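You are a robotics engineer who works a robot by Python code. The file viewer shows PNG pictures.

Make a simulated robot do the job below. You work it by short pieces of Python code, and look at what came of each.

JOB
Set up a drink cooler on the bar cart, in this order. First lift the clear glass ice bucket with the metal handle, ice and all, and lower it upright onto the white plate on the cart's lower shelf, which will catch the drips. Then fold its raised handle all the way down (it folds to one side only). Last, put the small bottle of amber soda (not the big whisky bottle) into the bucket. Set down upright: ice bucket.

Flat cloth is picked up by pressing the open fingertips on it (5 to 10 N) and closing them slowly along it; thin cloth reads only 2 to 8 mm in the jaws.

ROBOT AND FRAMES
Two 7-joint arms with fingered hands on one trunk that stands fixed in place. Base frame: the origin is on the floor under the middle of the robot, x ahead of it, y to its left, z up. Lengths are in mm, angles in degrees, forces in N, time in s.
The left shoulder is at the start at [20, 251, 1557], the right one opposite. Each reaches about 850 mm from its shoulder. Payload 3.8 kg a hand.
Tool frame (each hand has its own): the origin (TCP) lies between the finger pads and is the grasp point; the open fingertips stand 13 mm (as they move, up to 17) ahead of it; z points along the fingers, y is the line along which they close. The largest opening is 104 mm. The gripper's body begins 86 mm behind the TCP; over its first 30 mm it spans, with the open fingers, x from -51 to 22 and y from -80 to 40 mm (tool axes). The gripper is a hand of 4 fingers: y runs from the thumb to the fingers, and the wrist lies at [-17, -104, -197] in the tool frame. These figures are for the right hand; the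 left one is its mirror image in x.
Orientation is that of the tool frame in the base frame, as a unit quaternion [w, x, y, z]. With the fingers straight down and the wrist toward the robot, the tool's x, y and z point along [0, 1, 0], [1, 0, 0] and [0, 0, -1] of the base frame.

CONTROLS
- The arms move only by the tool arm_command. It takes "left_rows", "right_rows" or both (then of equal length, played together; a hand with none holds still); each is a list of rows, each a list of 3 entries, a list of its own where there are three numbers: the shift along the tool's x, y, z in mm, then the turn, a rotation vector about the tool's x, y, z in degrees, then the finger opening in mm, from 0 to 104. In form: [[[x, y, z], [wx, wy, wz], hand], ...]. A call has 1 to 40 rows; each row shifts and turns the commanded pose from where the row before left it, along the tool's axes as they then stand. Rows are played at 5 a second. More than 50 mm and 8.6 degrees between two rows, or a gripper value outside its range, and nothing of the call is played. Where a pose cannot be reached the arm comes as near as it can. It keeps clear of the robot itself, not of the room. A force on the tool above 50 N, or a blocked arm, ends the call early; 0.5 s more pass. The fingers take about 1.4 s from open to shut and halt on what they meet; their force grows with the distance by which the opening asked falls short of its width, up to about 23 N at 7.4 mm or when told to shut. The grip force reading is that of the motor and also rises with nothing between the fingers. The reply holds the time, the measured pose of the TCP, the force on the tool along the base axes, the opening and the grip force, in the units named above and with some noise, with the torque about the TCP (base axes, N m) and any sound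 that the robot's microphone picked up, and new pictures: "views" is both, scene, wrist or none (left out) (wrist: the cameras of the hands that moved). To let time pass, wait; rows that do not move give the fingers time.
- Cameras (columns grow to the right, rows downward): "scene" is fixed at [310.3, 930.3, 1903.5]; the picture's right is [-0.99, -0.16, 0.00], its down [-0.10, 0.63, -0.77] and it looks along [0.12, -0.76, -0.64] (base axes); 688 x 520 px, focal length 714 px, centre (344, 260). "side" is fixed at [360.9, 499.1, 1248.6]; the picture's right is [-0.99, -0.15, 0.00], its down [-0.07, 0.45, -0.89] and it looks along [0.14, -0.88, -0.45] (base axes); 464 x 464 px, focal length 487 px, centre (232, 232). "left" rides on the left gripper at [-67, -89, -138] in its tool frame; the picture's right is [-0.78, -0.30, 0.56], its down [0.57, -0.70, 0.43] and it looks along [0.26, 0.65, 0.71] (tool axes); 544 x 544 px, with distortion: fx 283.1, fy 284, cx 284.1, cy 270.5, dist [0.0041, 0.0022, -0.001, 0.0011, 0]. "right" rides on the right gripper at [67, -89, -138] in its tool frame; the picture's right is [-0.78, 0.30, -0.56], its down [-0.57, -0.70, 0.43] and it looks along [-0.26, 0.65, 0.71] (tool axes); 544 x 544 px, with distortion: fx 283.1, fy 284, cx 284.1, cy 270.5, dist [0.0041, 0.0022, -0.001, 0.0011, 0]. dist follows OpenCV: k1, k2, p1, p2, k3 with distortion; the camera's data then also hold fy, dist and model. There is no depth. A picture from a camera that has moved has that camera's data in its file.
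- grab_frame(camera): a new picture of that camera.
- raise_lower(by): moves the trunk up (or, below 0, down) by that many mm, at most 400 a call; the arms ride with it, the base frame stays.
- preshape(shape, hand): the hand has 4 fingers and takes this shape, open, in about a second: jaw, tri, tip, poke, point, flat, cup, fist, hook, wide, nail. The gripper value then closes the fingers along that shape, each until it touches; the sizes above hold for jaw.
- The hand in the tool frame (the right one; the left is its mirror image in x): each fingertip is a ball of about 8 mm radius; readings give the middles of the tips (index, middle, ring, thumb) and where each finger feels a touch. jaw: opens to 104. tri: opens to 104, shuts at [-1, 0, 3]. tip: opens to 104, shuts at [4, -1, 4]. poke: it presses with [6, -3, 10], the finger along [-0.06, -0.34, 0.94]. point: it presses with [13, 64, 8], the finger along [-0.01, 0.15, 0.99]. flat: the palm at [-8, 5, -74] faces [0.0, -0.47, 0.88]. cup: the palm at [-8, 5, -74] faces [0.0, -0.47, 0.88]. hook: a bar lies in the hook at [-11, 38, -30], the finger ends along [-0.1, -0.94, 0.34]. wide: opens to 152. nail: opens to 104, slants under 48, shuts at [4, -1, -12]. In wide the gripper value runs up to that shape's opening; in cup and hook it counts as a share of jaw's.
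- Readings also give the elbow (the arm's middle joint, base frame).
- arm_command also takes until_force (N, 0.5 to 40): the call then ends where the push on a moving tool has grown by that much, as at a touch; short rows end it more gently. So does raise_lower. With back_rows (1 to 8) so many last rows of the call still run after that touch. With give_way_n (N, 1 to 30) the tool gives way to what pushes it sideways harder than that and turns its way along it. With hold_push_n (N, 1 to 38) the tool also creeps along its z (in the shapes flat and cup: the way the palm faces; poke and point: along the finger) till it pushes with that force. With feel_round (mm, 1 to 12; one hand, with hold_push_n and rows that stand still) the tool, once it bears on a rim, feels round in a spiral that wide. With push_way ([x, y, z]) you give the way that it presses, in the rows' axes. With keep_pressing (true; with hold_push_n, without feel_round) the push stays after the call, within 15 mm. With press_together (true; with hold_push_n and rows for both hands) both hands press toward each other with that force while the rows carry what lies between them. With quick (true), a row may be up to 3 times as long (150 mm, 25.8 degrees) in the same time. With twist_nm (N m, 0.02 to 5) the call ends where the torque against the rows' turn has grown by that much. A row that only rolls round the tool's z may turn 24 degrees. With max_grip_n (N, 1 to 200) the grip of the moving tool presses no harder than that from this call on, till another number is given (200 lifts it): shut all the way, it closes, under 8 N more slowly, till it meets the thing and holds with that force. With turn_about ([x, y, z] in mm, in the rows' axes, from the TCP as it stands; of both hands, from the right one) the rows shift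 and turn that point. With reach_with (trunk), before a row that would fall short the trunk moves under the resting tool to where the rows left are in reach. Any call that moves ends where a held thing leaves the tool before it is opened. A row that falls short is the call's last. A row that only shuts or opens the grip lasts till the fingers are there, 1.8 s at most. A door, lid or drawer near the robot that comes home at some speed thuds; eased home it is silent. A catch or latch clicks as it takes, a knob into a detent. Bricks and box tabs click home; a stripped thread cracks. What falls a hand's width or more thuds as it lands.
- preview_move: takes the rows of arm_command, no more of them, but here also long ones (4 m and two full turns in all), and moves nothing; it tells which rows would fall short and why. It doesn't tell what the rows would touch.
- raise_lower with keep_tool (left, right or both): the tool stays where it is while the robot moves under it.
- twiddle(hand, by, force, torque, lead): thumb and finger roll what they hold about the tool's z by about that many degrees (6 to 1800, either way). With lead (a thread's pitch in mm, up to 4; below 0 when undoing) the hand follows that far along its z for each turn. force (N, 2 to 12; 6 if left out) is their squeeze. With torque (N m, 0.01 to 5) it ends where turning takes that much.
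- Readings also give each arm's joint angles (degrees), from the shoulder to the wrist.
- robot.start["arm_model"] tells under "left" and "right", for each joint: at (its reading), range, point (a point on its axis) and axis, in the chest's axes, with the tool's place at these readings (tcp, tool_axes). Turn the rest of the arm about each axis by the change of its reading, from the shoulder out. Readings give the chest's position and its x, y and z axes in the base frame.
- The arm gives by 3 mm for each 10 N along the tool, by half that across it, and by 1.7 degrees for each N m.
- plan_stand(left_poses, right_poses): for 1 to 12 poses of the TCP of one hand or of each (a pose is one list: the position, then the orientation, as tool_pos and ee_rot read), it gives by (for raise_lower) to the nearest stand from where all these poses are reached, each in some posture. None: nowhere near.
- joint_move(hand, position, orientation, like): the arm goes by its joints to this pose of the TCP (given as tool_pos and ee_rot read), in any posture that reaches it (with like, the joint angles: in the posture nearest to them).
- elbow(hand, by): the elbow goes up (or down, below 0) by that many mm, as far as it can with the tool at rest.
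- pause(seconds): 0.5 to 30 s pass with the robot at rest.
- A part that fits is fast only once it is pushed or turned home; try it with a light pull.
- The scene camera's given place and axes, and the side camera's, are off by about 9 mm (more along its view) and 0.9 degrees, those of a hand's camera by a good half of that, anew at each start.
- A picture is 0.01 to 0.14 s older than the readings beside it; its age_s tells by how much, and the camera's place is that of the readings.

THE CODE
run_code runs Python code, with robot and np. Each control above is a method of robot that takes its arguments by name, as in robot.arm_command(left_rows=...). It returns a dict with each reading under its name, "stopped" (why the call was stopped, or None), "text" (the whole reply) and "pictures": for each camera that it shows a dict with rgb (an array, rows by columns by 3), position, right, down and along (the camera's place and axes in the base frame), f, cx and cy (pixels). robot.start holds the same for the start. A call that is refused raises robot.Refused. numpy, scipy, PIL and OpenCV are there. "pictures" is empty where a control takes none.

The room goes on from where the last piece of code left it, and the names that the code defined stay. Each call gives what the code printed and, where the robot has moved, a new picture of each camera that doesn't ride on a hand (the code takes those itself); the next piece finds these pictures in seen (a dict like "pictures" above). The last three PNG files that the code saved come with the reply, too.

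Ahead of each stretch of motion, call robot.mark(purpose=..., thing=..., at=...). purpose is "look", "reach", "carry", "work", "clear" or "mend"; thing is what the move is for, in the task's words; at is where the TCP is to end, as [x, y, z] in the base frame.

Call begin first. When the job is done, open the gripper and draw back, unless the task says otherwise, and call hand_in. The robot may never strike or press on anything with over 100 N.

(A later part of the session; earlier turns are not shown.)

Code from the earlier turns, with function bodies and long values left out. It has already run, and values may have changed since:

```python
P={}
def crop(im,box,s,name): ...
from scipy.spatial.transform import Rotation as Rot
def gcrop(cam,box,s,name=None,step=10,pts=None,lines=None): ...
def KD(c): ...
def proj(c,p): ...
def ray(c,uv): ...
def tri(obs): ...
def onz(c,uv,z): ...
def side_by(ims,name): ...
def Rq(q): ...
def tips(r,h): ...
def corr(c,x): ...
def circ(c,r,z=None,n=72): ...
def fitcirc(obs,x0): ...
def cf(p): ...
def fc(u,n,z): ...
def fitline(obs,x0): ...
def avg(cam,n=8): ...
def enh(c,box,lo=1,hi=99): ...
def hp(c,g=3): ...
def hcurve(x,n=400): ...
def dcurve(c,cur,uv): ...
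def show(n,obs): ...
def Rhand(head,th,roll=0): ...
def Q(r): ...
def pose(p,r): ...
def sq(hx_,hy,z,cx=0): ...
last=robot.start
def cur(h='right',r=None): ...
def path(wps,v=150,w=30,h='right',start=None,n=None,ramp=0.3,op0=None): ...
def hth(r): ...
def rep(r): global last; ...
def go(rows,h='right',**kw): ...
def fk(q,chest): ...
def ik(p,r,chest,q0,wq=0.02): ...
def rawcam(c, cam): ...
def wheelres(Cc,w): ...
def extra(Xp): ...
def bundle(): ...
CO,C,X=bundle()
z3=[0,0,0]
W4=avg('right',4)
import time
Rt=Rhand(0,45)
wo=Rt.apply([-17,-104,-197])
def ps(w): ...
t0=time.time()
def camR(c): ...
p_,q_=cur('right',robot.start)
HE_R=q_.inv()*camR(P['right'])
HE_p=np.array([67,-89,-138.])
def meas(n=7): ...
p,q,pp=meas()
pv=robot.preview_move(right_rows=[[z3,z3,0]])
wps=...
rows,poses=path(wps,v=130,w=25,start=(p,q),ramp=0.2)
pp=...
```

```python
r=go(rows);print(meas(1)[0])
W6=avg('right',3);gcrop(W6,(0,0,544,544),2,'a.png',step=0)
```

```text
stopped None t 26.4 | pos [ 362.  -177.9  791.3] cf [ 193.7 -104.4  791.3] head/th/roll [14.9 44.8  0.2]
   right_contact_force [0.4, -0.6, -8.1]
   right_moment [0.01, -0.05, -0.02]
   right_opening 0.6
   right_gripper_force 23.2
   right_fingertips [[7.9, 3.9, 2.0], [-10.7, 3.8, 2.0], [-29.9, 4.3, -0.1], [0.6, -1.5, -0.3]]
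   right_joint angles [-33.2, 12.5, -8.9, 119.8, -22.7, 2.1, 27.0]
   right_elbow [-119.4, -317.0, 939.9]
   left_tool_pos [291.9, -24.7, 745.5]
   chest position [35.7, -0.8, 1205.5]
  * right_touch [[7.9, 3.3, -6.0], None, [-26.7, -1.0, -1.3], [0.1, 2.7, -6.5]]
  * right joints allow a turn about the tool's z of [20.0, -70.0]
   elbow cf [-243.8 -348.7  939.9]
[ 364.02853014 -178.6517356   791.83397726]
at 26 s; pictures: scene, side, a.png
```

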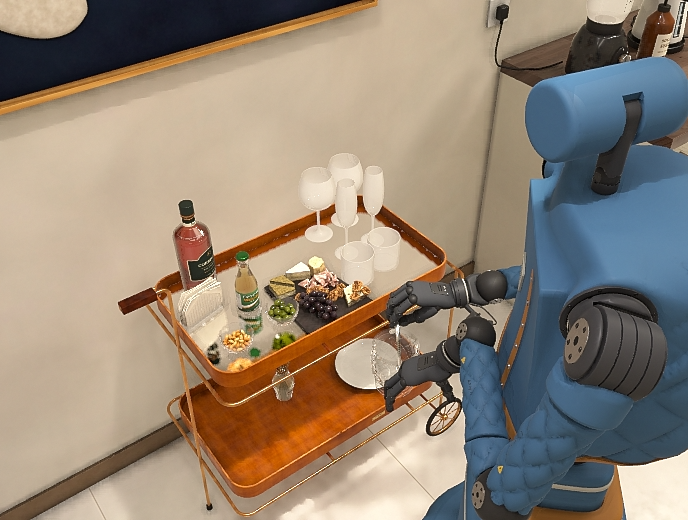

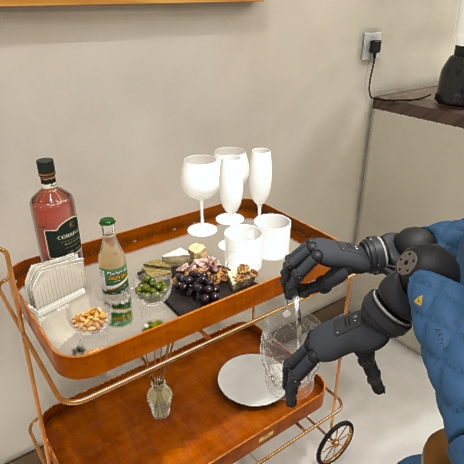

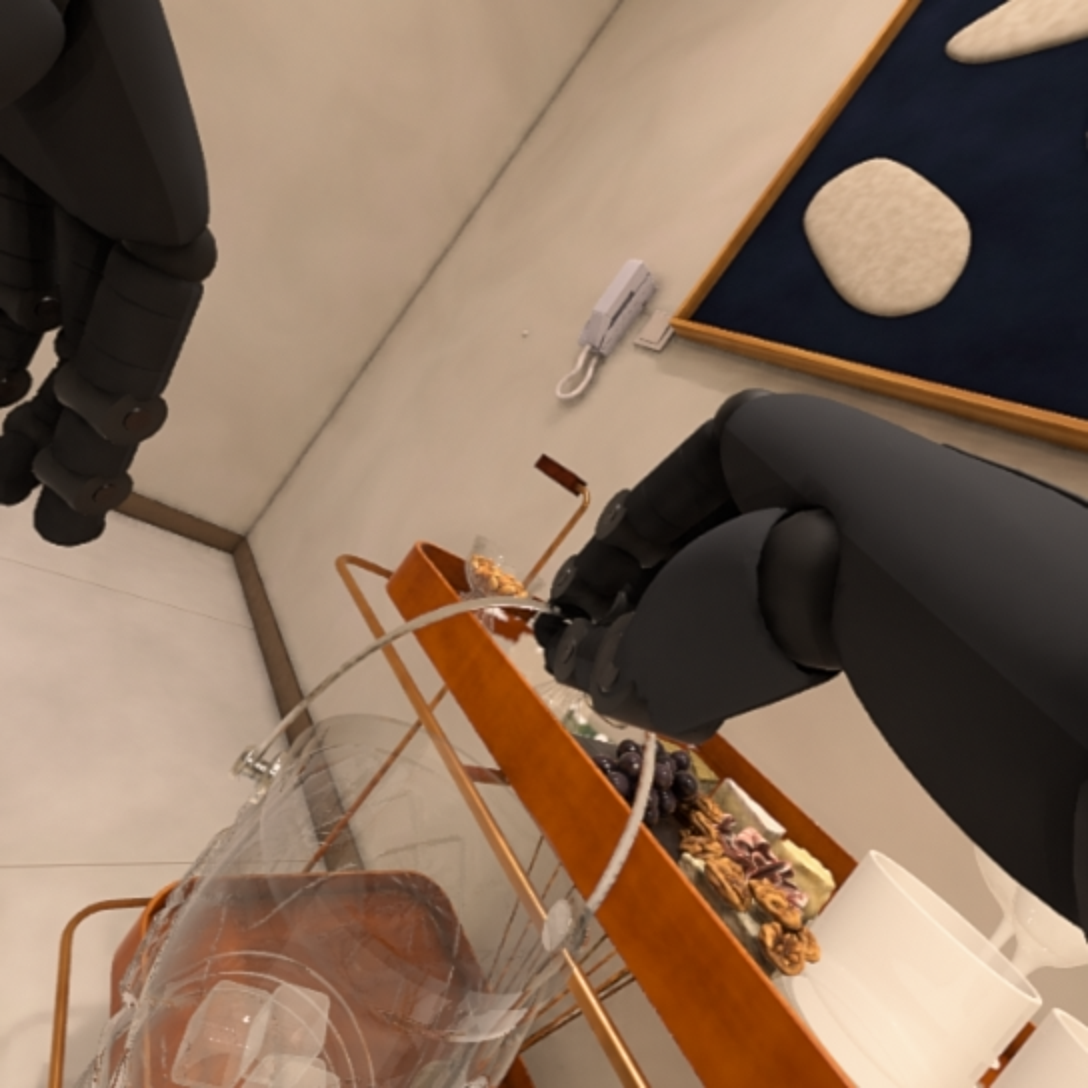

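```python
r=robot.raise_lower(by=-260);rep(r);print(r['chest axes'],r['trunk travel left (down, up)'],r['left_elbow'],r['left_contact_force']);print(meas(1)[0])
W7=avg('right',3);L7=avg('left',3);r7=last
side_by([gcrop(W7,(0,0,544,544),1.6,step=0),gcrop(L7,(0,0,544,544),1.6,step=0)],'a.png')
```

```text
stopped None t 29.4 | pos [ 362.6 -177.5  591.8] cf [ 194.4 -104.3  591.8] head/th/roll [14.9 44.8  0.2]
   right_contact_force [-0.3, 0.5, -8.6]
   right_moment [0.01, -0.02, 0.0]
   right_opening 0.6
   right_gripper_force 22.6
   right_fingertips [[7.9, 3.9, 2.0], [-10.7, 3.8, 2.0], [-29.9, 4.3, -0.1], [0.6, -1.5, -0.3]]
   right_joint angles [-35.4, 8.4, -5.6, 123.4, -26.3, 11.2, 26.2]
   right_elbow [-107.6, -297.1, 782.6]
   left_tool_pos [271.3, -23.3, 507.6]
   chest position [103.0, -2.3, 1007.8]
  * left hand out of reach, approached as far as the arm can row 1 (row 1: the arm would meet the robot's body; short by 60.0 mm and 0.0 degrees)
  * right_touch [[8.0, 3.1, -6.1], None, [-26.3, -1.2, -2.2], [-0.3, 2.1, -5.8]]
  * the left hand was carried 21.0 mm aside 
   elbow cf [-221.4 -354.4  782.6]
[[0.9624, 0.0002, -0.2717], [0.0, 1.0, 0.0007], [0.2717, -0.0007, 0.9624]] [-157.0, 599.0] [163.7, 285.1, 684.8] [0.4, -0.4, 0.2]
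[ 364.01738797 -178.08358726  592.28129071]
at 29 s; pictures: scene, side, a.png
```

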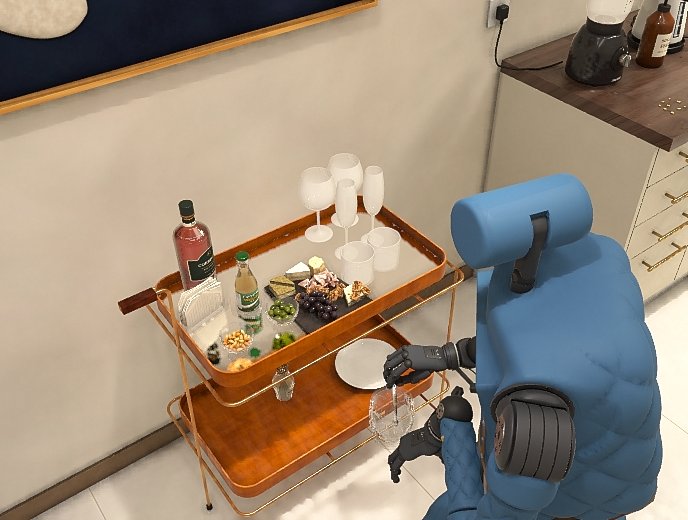

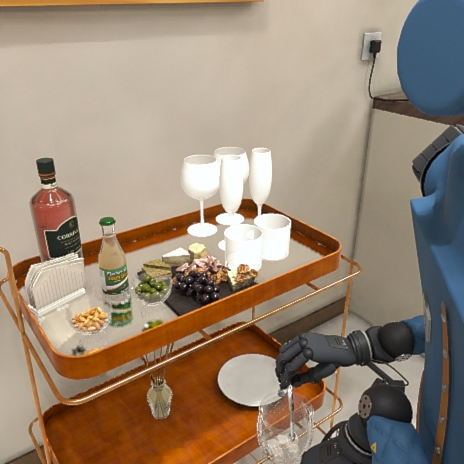

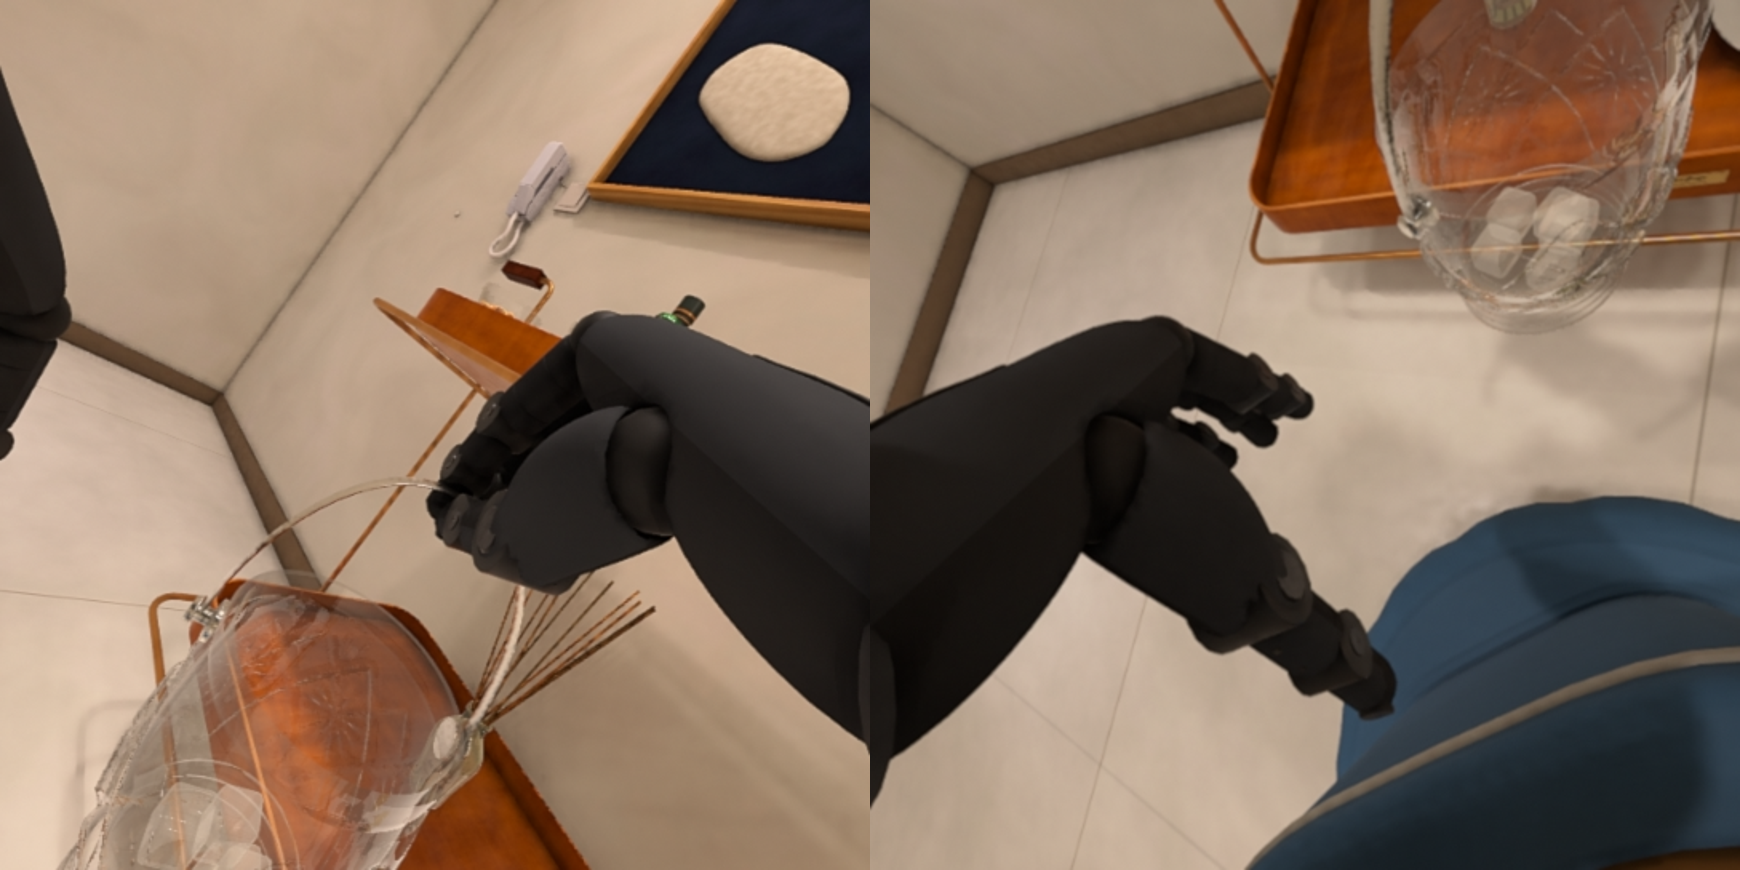

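```python
Sc,Dc,Lc,Rc=C['S'],C['D'],C['L'],C['R']
pl=fitcirc([(Sc,[(334.3,362),(401.6,364),(368,337.6),(369,388.8),(390,343.5),(345,381.5),(390,383.5)]),
 (Dc,[(217.2,379),(289.8,380),(251,353),(255,406),(280,362.3),(230,398.8),(230,357.7),(280,399.3)]),
 (Rc,[(174.5,350.8),(160.3,372),(165,359.5),(167,404.5),(180,412.8),(190,415)])],[380,-500,280,90])
print(pl,cf(pl[0][:3]))
print('upper front top',fitline([(Sc,(310,333)),(Sc,(400,286)),(Dc,(200,307.5)),(Dc,(280,275.5)),(Rc,(179.5,320)),(Rc,(205,420)),(Lc,(400,233)),(Lc,(520,233.5))],[50,750])[0])
print('upper front bottom',fitline([(Sc,(400,301)),(Sc,(340,333)),(Dc,(240,312)),(Dc,(300,285)),(Rc,(168,320)),(Rc,(190.5,415)),(Lc,(400,245)),(Lc,(520,248.5))],[50,700])[0])
print('lower front top',fitline([(Sc,(320,445)),(Sc,(410,388)),(Dc,(220,455.5)),(Dc,(300,405)),(Rc,(121.5,320)),(Rc,(141,420)),(Lc,(420,299.5))],[50,300])[0])
print('lower front bottom',fitline([(Sc,(340,443.5)),(Sc,(410,399)),(Dc,(250,451.5)),(Dc,(300,419.5)),(Rc,(118,320)),(Rc,(137,420))],[50,250])[0])
S7=avg('scene',4);D7=avg('side',4)
p,q,_=meas(1)
ML=[circ(p+[0,0,-72],51),circ(p+[0,0,-208],44),np.array([p,p+[0,0,-208]])]
side_by([gcrop(S7,(350,340,440,460),6,lines=ML),gcrop(D7,(240,330,340,464),6,lines=ML)],'a.png')
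gcrop(W7,(40,280,360,544),4,'b.png',step=20,lines=ML)
gcrop(L7,(290,0,544,230),5,'c.png',step=20,lines=ML)
```

```text
(array([ 452.8, -511.2,  280.7,  101.5]), array([-1.9, -0.1, -0.1,  0.2,  2.2, -1.1,  2.2, -0.7, -0.6,  0.3,  1.5,
       -0.8,  0.2,  2.7,  3. , -1.6, -1.2,  1.2, -1. , -2.7, -1.9])) [ 20.6 194.6 280.7]
upper front top [ 37.1 719.3]
upper front bottom [ 34.1 672.2]
lower front top [ 34.5 294.4]
lower front bottom [ 35.  241.6]
at 29 s; pictures: a.png, b.png, c.png
```

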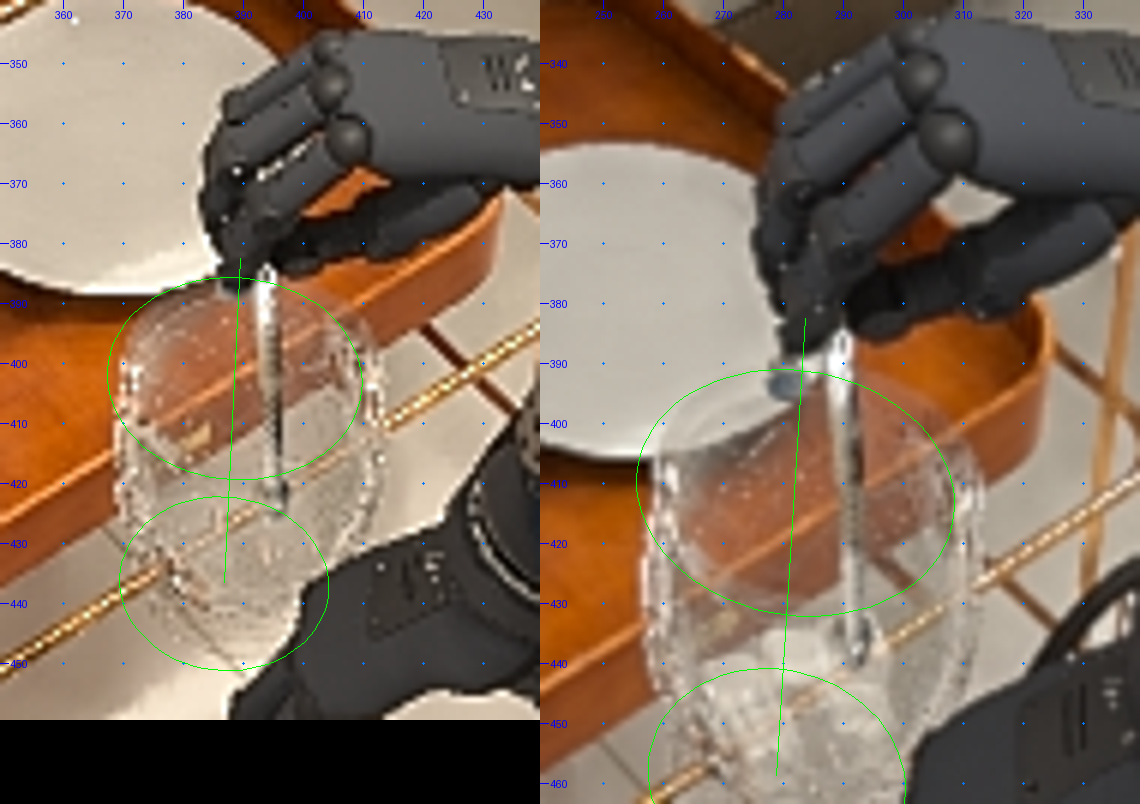

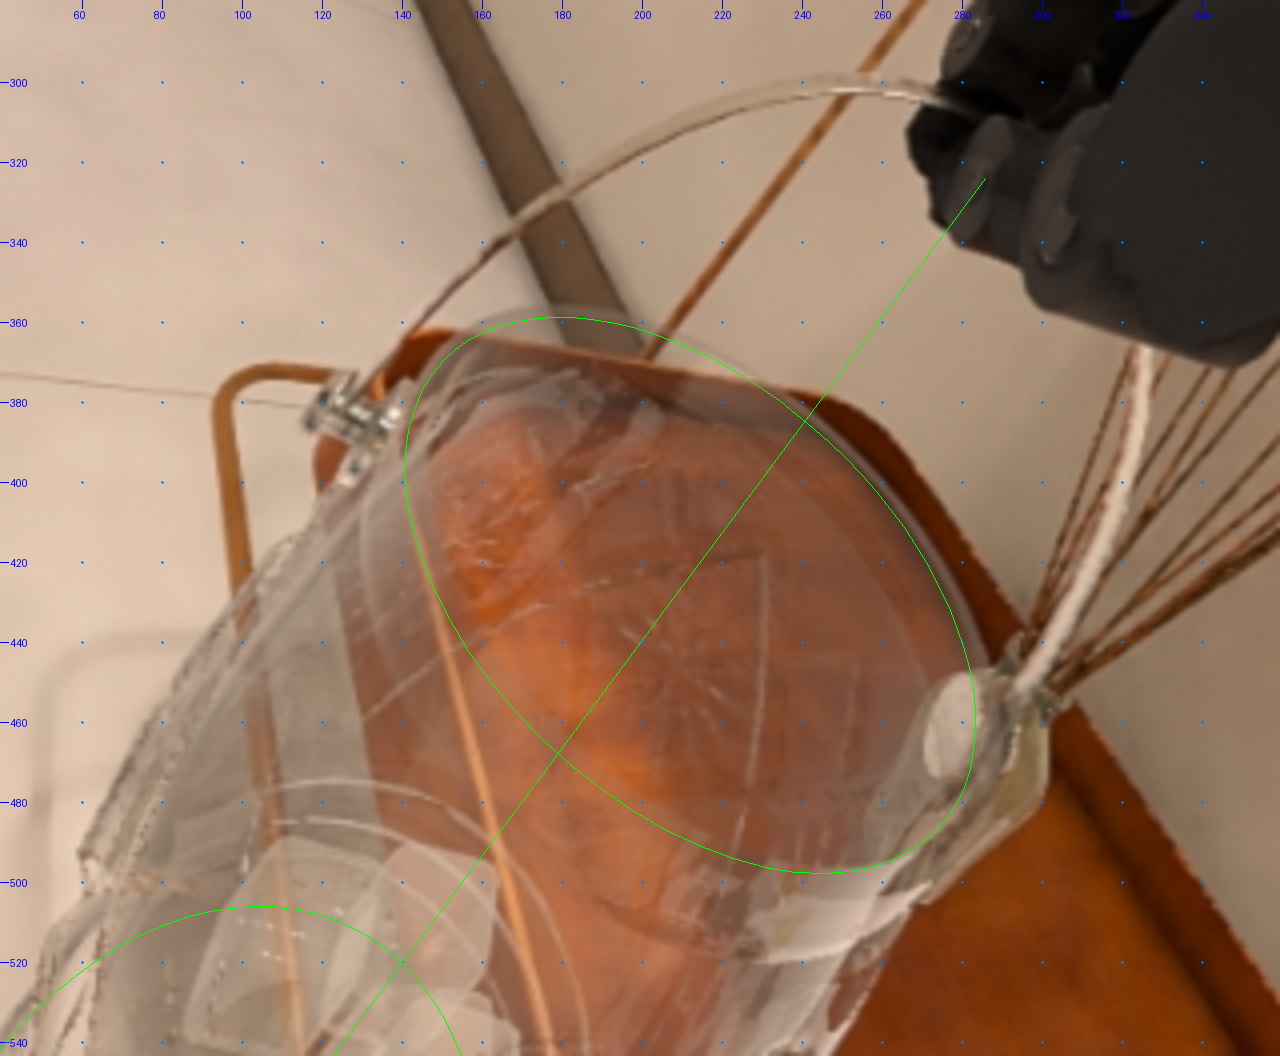

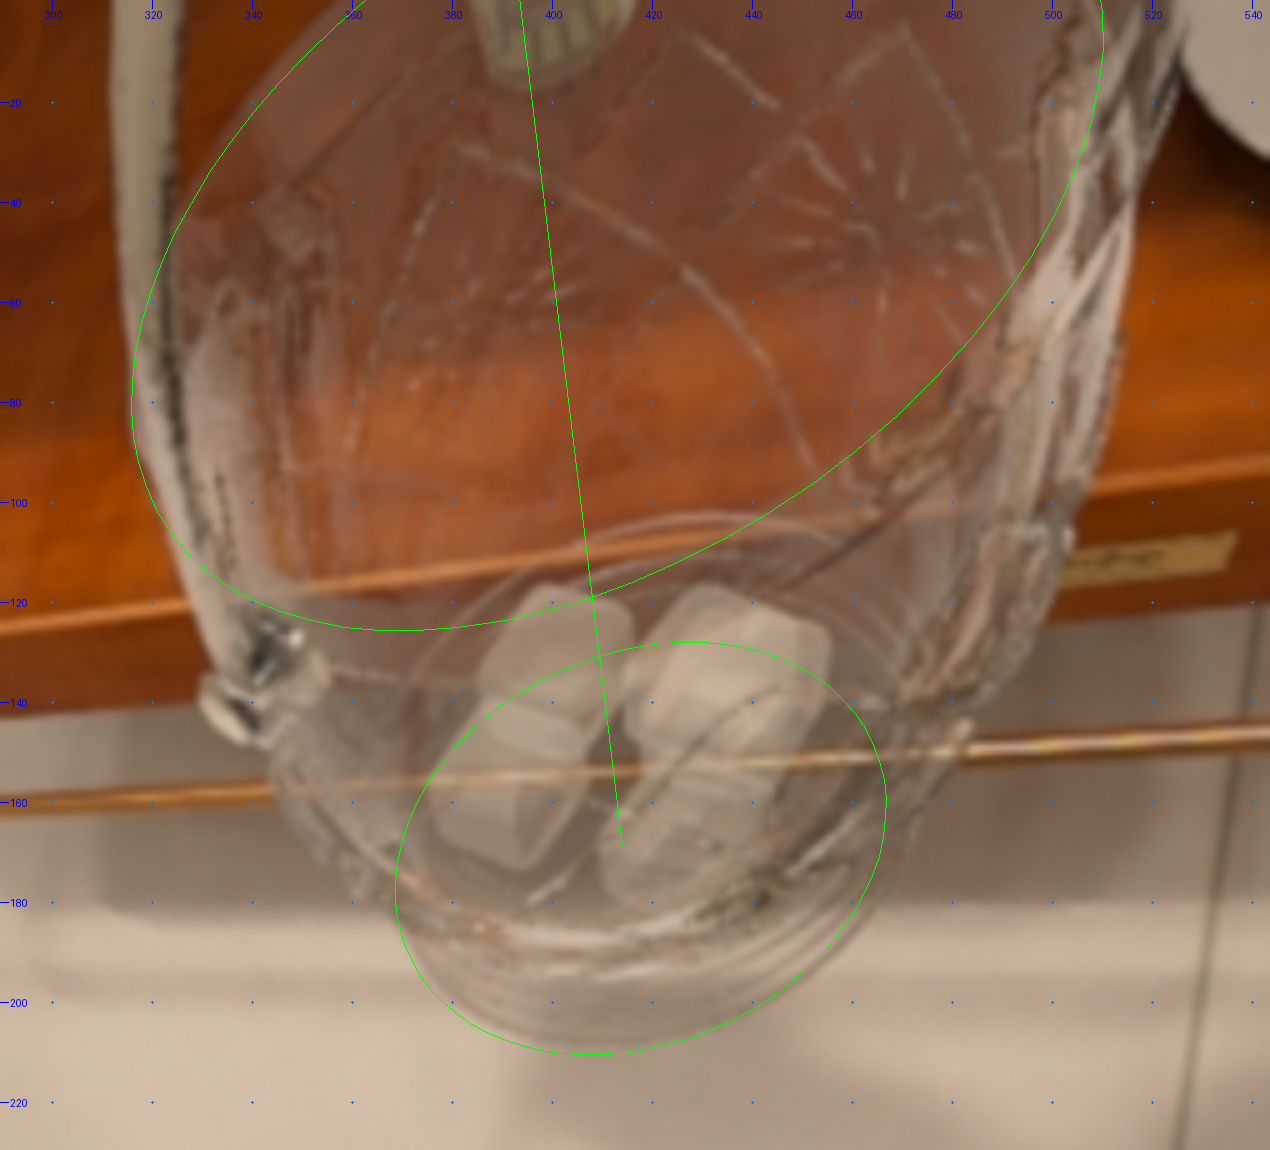

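```python
PL=np.array([452.8,-511.2,0])
robot.mark(purpose='carry',thing='ice bucket',at=[455,-513,474])
wps=[(fc(160,-85,540),Rhand(6,48),0),(fc(100,-10,526),Rhand(-8,50),0),(fc(45,110,523),Rhand(-26,50),0),(fc(23,185,515),Rhand(-34,50),0),(PL+[2,-1.5,500],Rhand(-35,50),0)]
rows,poses=path(wps,v=110,w=22,start=meas(1)[:2],ramp=0.25)
print(len(rows));pv=robot.preview_move(right_rows=rows)['text'];print(pv)
ch=np.array(last['chest position']);CR=Rot.from_matrix(np.array(last['chest axes']).T)
def armpath(poses,q0,ch,CR):
    q=np.array(q0,float);out=[]
    for pp,rr in poses:
        q,e=ik(CR.inv().apply(pp-ch),CR.inv()*rr,np.zeros(3),q);pts=CR.apply(fk(q,np.zeros(3))[2])+ch
        el,wr=pts[3],pts[5];t=np.linspace(0,1,30)[:,None];seg=np.array([cf(x) for x in el+(wr-el)*t])
        dr=np.hypot(seg[:,1]-3,seg[:,2]-667).min()
        print(cf(pp),hth(rr),'q',q.round(0),round(e,1),'elb',cf(el),'wr',cf(wr),'rail',round(dr))
armpath(poses[::3]+poses[-1:],last['right_joint angles'],ch,CR)
```

```text
24
every row is in reach
right fingertips at the last pose, as now bent (base frame): [[463.0, -510.0, 501.0], [453.0, -524.0, 501.0], [441.0, -539.0, 502.0], [456.0, -512.0, 499.0]]
[ 194.9 -102.9  592.3] [14.8 44.7  0.2] q [-35.   8.  -6. 123. -26.  11.  26.] 0.0 elb [-219.8 -355.3  778.2] wr [   3.2 -196.1  658.4] rail 199
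[ 188.3 -101.5  578.6] [13.1 45.5  0.1] q [-35.   5.  -4. 120. -26.  15.  25.] 0.0 elb [-208.8 -368.4  777.1] wr [  -1.3 -200.9  641.8] rail 205
[159.5 -84.5 539.7] [ 5.9 48.  -0. ] q [-33.  -3.   3. 109. -23.  27.  20.] 0.0 elb [-173.7 -393.7  769.5] wr [ -17.9 -208.7  593.6] rail 224
[119.2 -36.2 528.2] [-3.5 49.7 -0. ] q [-30.  -7.  11. 104. -18.  31.  19.] 0.0 elb [-152.6 -395.1  758.5] wr [ -36.5 -188.8  575.7] rail 212
[ 82.7  18.6 525. ] [-12.8  50.   -0. ] q [-25.  -9.  19. 102. -15.  28.  19.] 0.0 elb [-133.5 -385.8  743.7] wr [ -46.5 -157.5  571.3] rail 187
[ 56.6  78.8 523.9] [-21.9  50.   -0. ] q [-18. -10.  26.  99. -13.  23.  18.] 0.0 elb [-106.8 -364.6  722.8] wr [ -43.2 -115.4  570.3] rail 153
[ 34.3 141.8 521.3] [-29.7  50.    0. ] q [ -9.  -9.  32.  95. -11.  19.  16.] 0.0 elb [ -79.5 -328.3  701.5] wr [-38.3 -64.1 567.7] rail 120
[ 22.1 189.5 511.7] [-34.4  50.    0. ] q [ -1.  -8.  37.  87. -11.  18.  14.] 0.0 elb [ -58.2 -289.8  688.1] wr [-33.3 -21.7 558.1] rail 109
[ 21. 197. 500.] [-35.  50.   0.] q [  2.  -7.  38.  83. -11.  20.  13.] 0.0 elb [ -52.8 -278.6  685.5] wr [-32.2 -14.7 546.4] rail 115
[ 21. 197. 500.] [-35.  50.   0.] q [  2.  -7.  38.  83. -11.  20.  13.] 0.0 elb [ -52.8 -278.6  685.5] wr [-32.2 -14.7 546.4] rail 115
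at 29 s; pictures: scene, side
```

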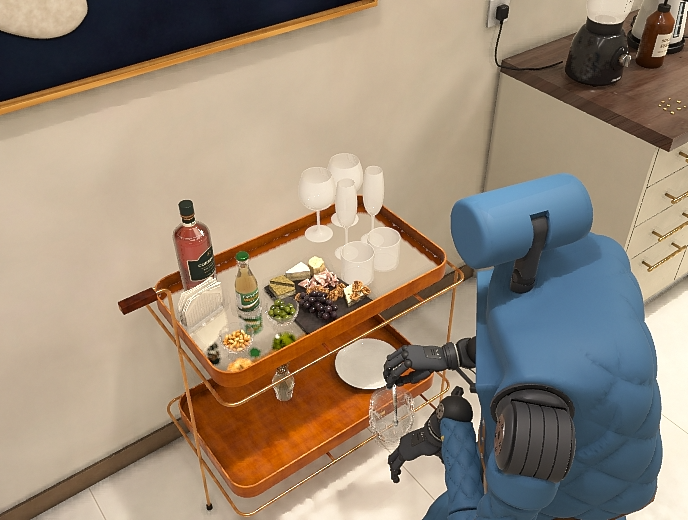

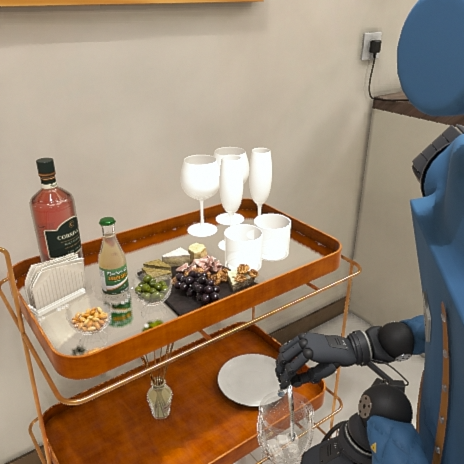

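```python
r=go(rows);p,q,_=meas(1);print(p)
W8=avg('right',3);L8=avg('left',3);S8=avg('scene',3);D8=avg('side',3)
ML=[circ(p+[0,0,-72],51),circ(p+[0,0,-208],44),circ(pl[0],101.5)]
side_by([gcrop(S8,(315,290,435,410),5,lines=ML),gcrop(D8,(200,280,330,420),5,lines=ML)],'a.png')
side_by([gcrop(W8,(0,0,544,544),1.6,step=0,lines=ML),gcrop(L8,(0,0,544,544),1.6,step=0)],'b.png')
```

```text
stopped None t 34.5 | pos [ 457.9 -512.5  500.6] cf [ 23.3 199.1 500.6] head/th/roll [-34.6  50.    0.1]
   right_contact_force [0.6, -0.8, -8.7]
   right_moment [0.0, -0.03, -0.01]
   right_opening 0.1
   right_gripper_force 23.3
   right_fingertips [[7.9, 3.9, 2.0], [-10.7, 3.8, 2.0], [-29.9, 4.3, -0.1], [-0.3, 0.5, 0.5]]
   right_joint angles [-3.9, 1.1, 26.4, 84.3, 27.1, 20.6, -15.3]
   right_elbow [38.7, -269.2, 687.4]
   left_tool_pos [271.8, -25.1, 507.6]
   chest position [105.6, -0.6, 1006.9]
  * right_touch [None, None, [-27.3, -0.5, -3.3], None]
  * right joints allow a turn about the tool's z of [10.0, -120.0]
   elbow cf [ -98.6 -270.   687.4]
[ 456.64885109 -512.30916774  500.60760084]
at 35 s; pictures: scene, side, a.png, b.png
```

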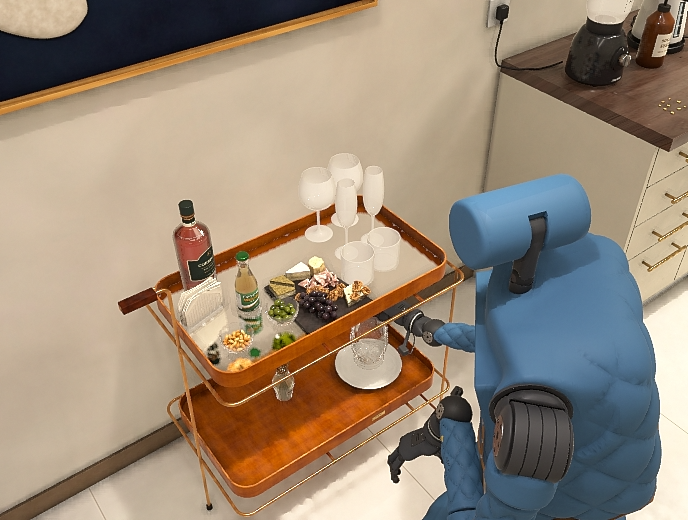

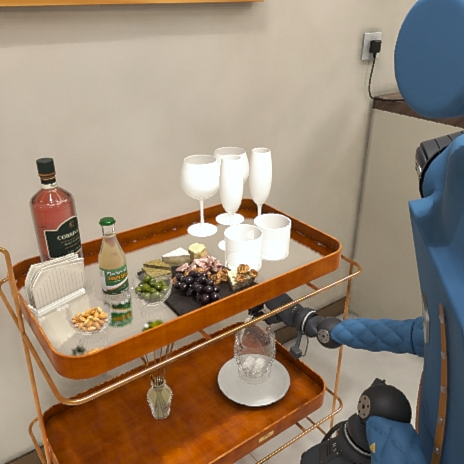

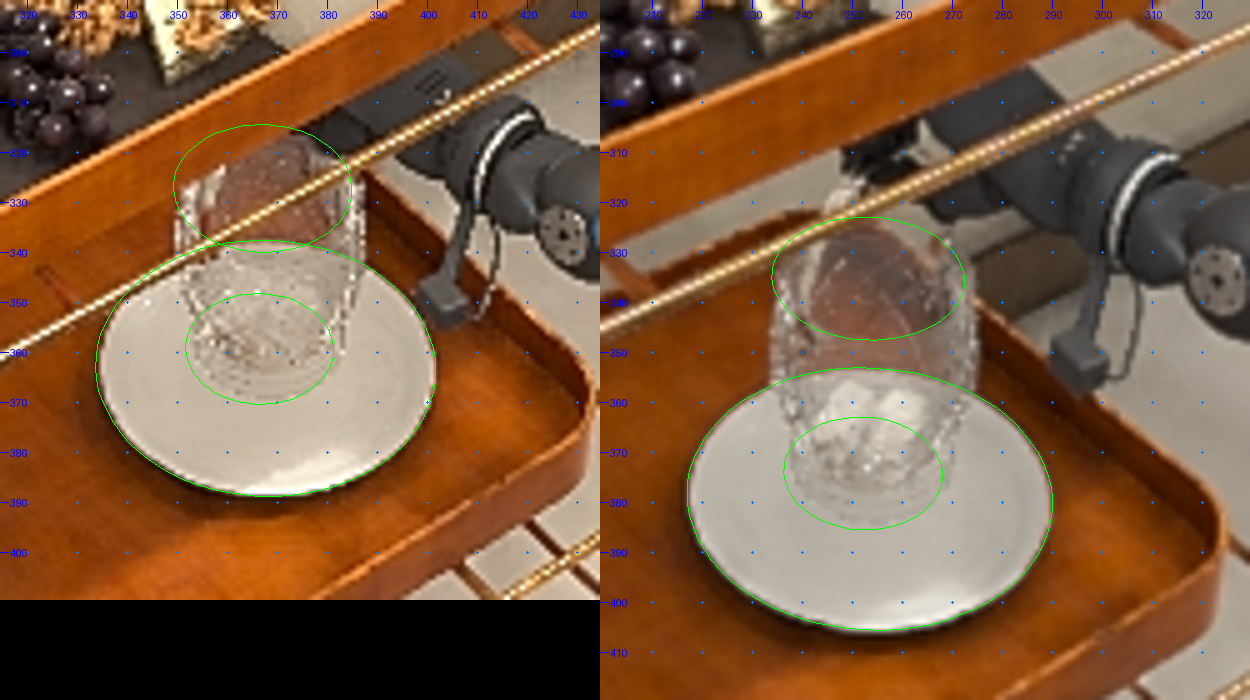

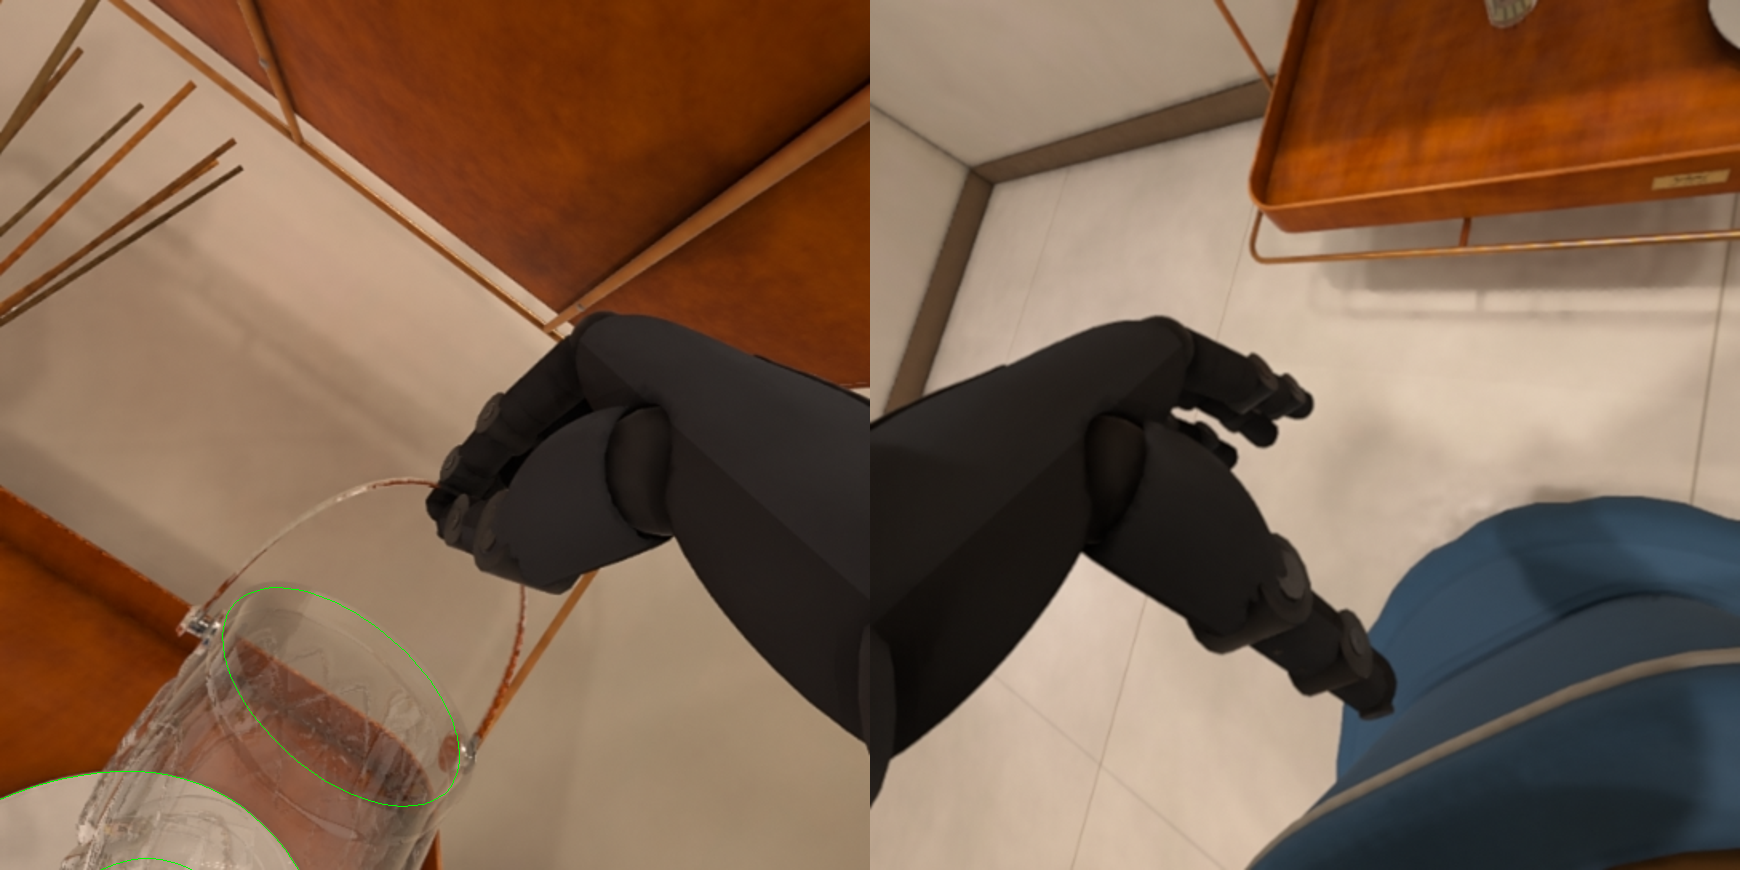

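```python
def line(dp,n,q,op): 
    s=q.inv().apply(np.array(dp,float)/n).round(3).tolist();return [[s,z3,op]]*n
rows=line([0,0,-18],4,q,0)+line([0,0,-24],10,q,0)
r=go(rows,until_force=5);print([l for l in r['text'].split('\n') if 'sound' in l or 'stop' in l]);p,q,_=meas(1);print(p,hth(q))
W9=avg('right',4);S9=avg('scene',3);D9=avg('side',3)
ML=[circ(p+[0,0,-72],51),circ(p+[0,0,-208],44),circ(pl[0],101.5)]
side_by([gcrop(S9,(315,290,435,410),5,lines=ML),gcrop(D9,(200,280,330,420),5,lines=ML)],'a.png')
side_by([gcrop(W8,(60,280,360,544),2.3,step=20),gcrop(W9,(60,280,360,544),2.3,step=20)],'b.png')
```

```text
stopped stopped in row 13 (right hand): the force on the tool changed by as much as was asked; the commanded pose now lies on the row's line, as far along as the tool got t 37.7 | pos [ 453.5 -512.1  464.7] cf [ 20.5 195.7 464.7] head/th/roll [-34.7  49.8   0.1]
   right_contact_force [-0.8, 0.0, -6.9]
   right_moment [-0.03, -0.05, 0.02]
   right_opening 0.1
   right_gripper_force 22.8
   right_fingertips [[7.9, 3.9, 2.0], [-10.7, 3.8, 2.0], [-29.9, 4.3, -0.1], [0.0, 0.9, -0.2]]
   right_joint angles [-1.7, 3.6, 23.8, 74.3, 26.3, 27.7, -12.6]
   right_elbow [48.8, -283.5, 687.5]
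   left_tool_pos [271.8, -25.1, 507.5]
   chest position [105.5, -0.5, 1006.9]
  * right_touch [None, None, [-28.2, -0.6, -4.1], None]
  * right joints allow a turn about the tool's z of [20.0, -120.0]
  * stopped in row 13 (right hand) the force on the tool changed by as much as was asked; the commanded pose now lies on the row's line, as far along as the tool got
   elbow cf [-101.7 -252.8  687.5]
["stopped in row 13 (right hand): the force on the tool changed by as much as was asked; the commanded pose now lies on the row's line, as far along as the tool got"]
[ 454.80714096 -512.25602143  464.79759396] [-34.7  49.9  -0. ]
at 38 s; pictures: scene, side, a.png, b.png
```

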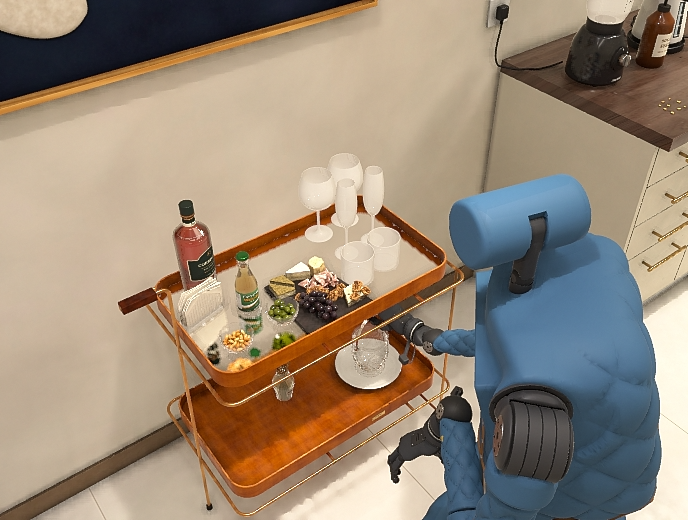

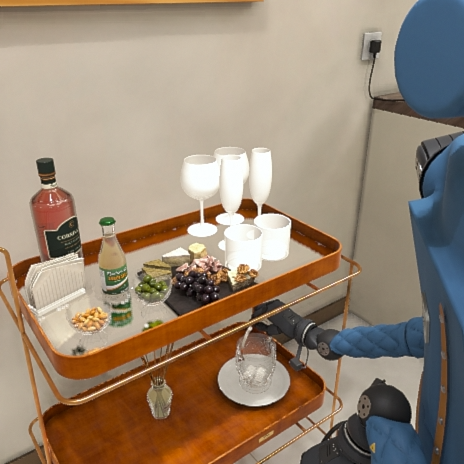

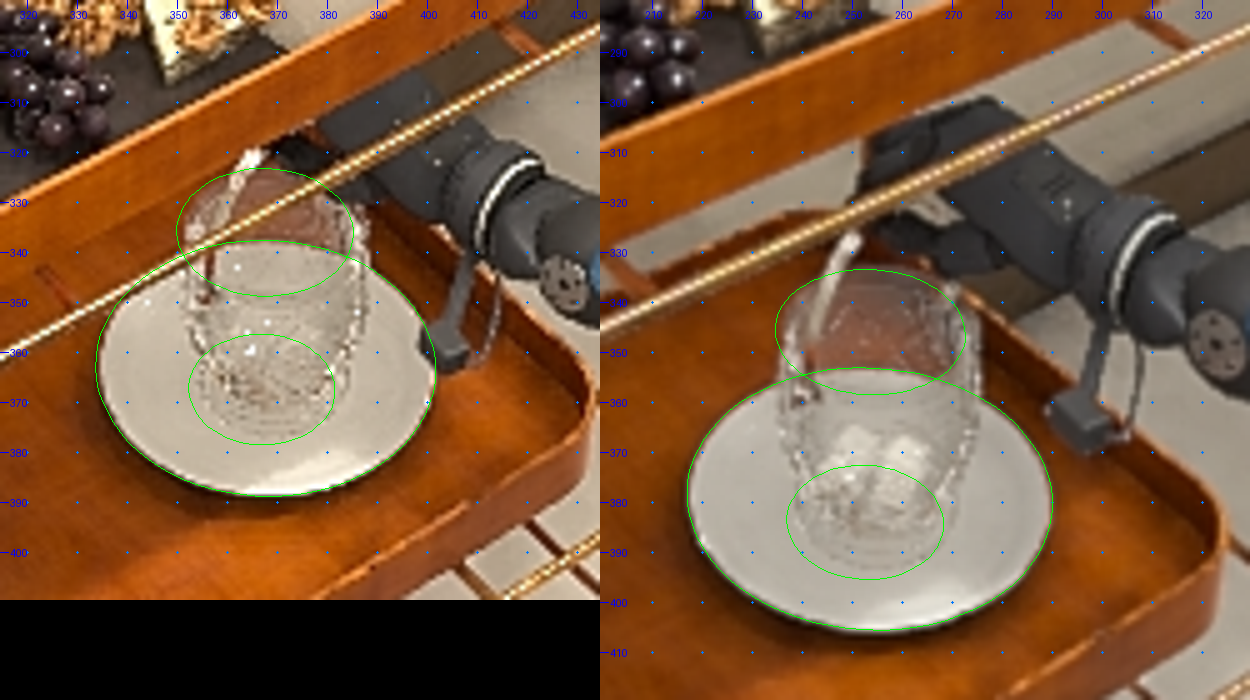

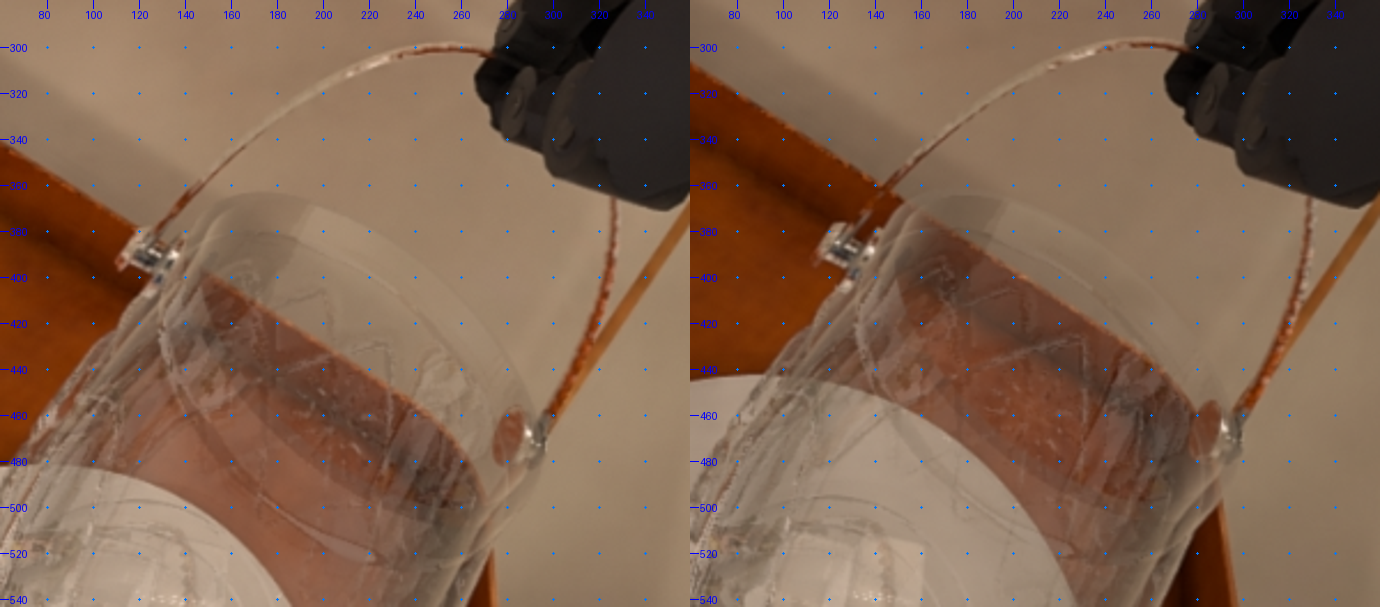

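```python
gcrop(hp(W9,1.8),(100,285,345,535),5,'a.png')
gcrop(hp(W8,1.8),(100,285,345,535),5,'b.png')
gcrop(hp(W4,1.8),(100,285,345,535),5,'c.png')
```

```text
at 38 s; pictures: a.png, b.png, c.png
```

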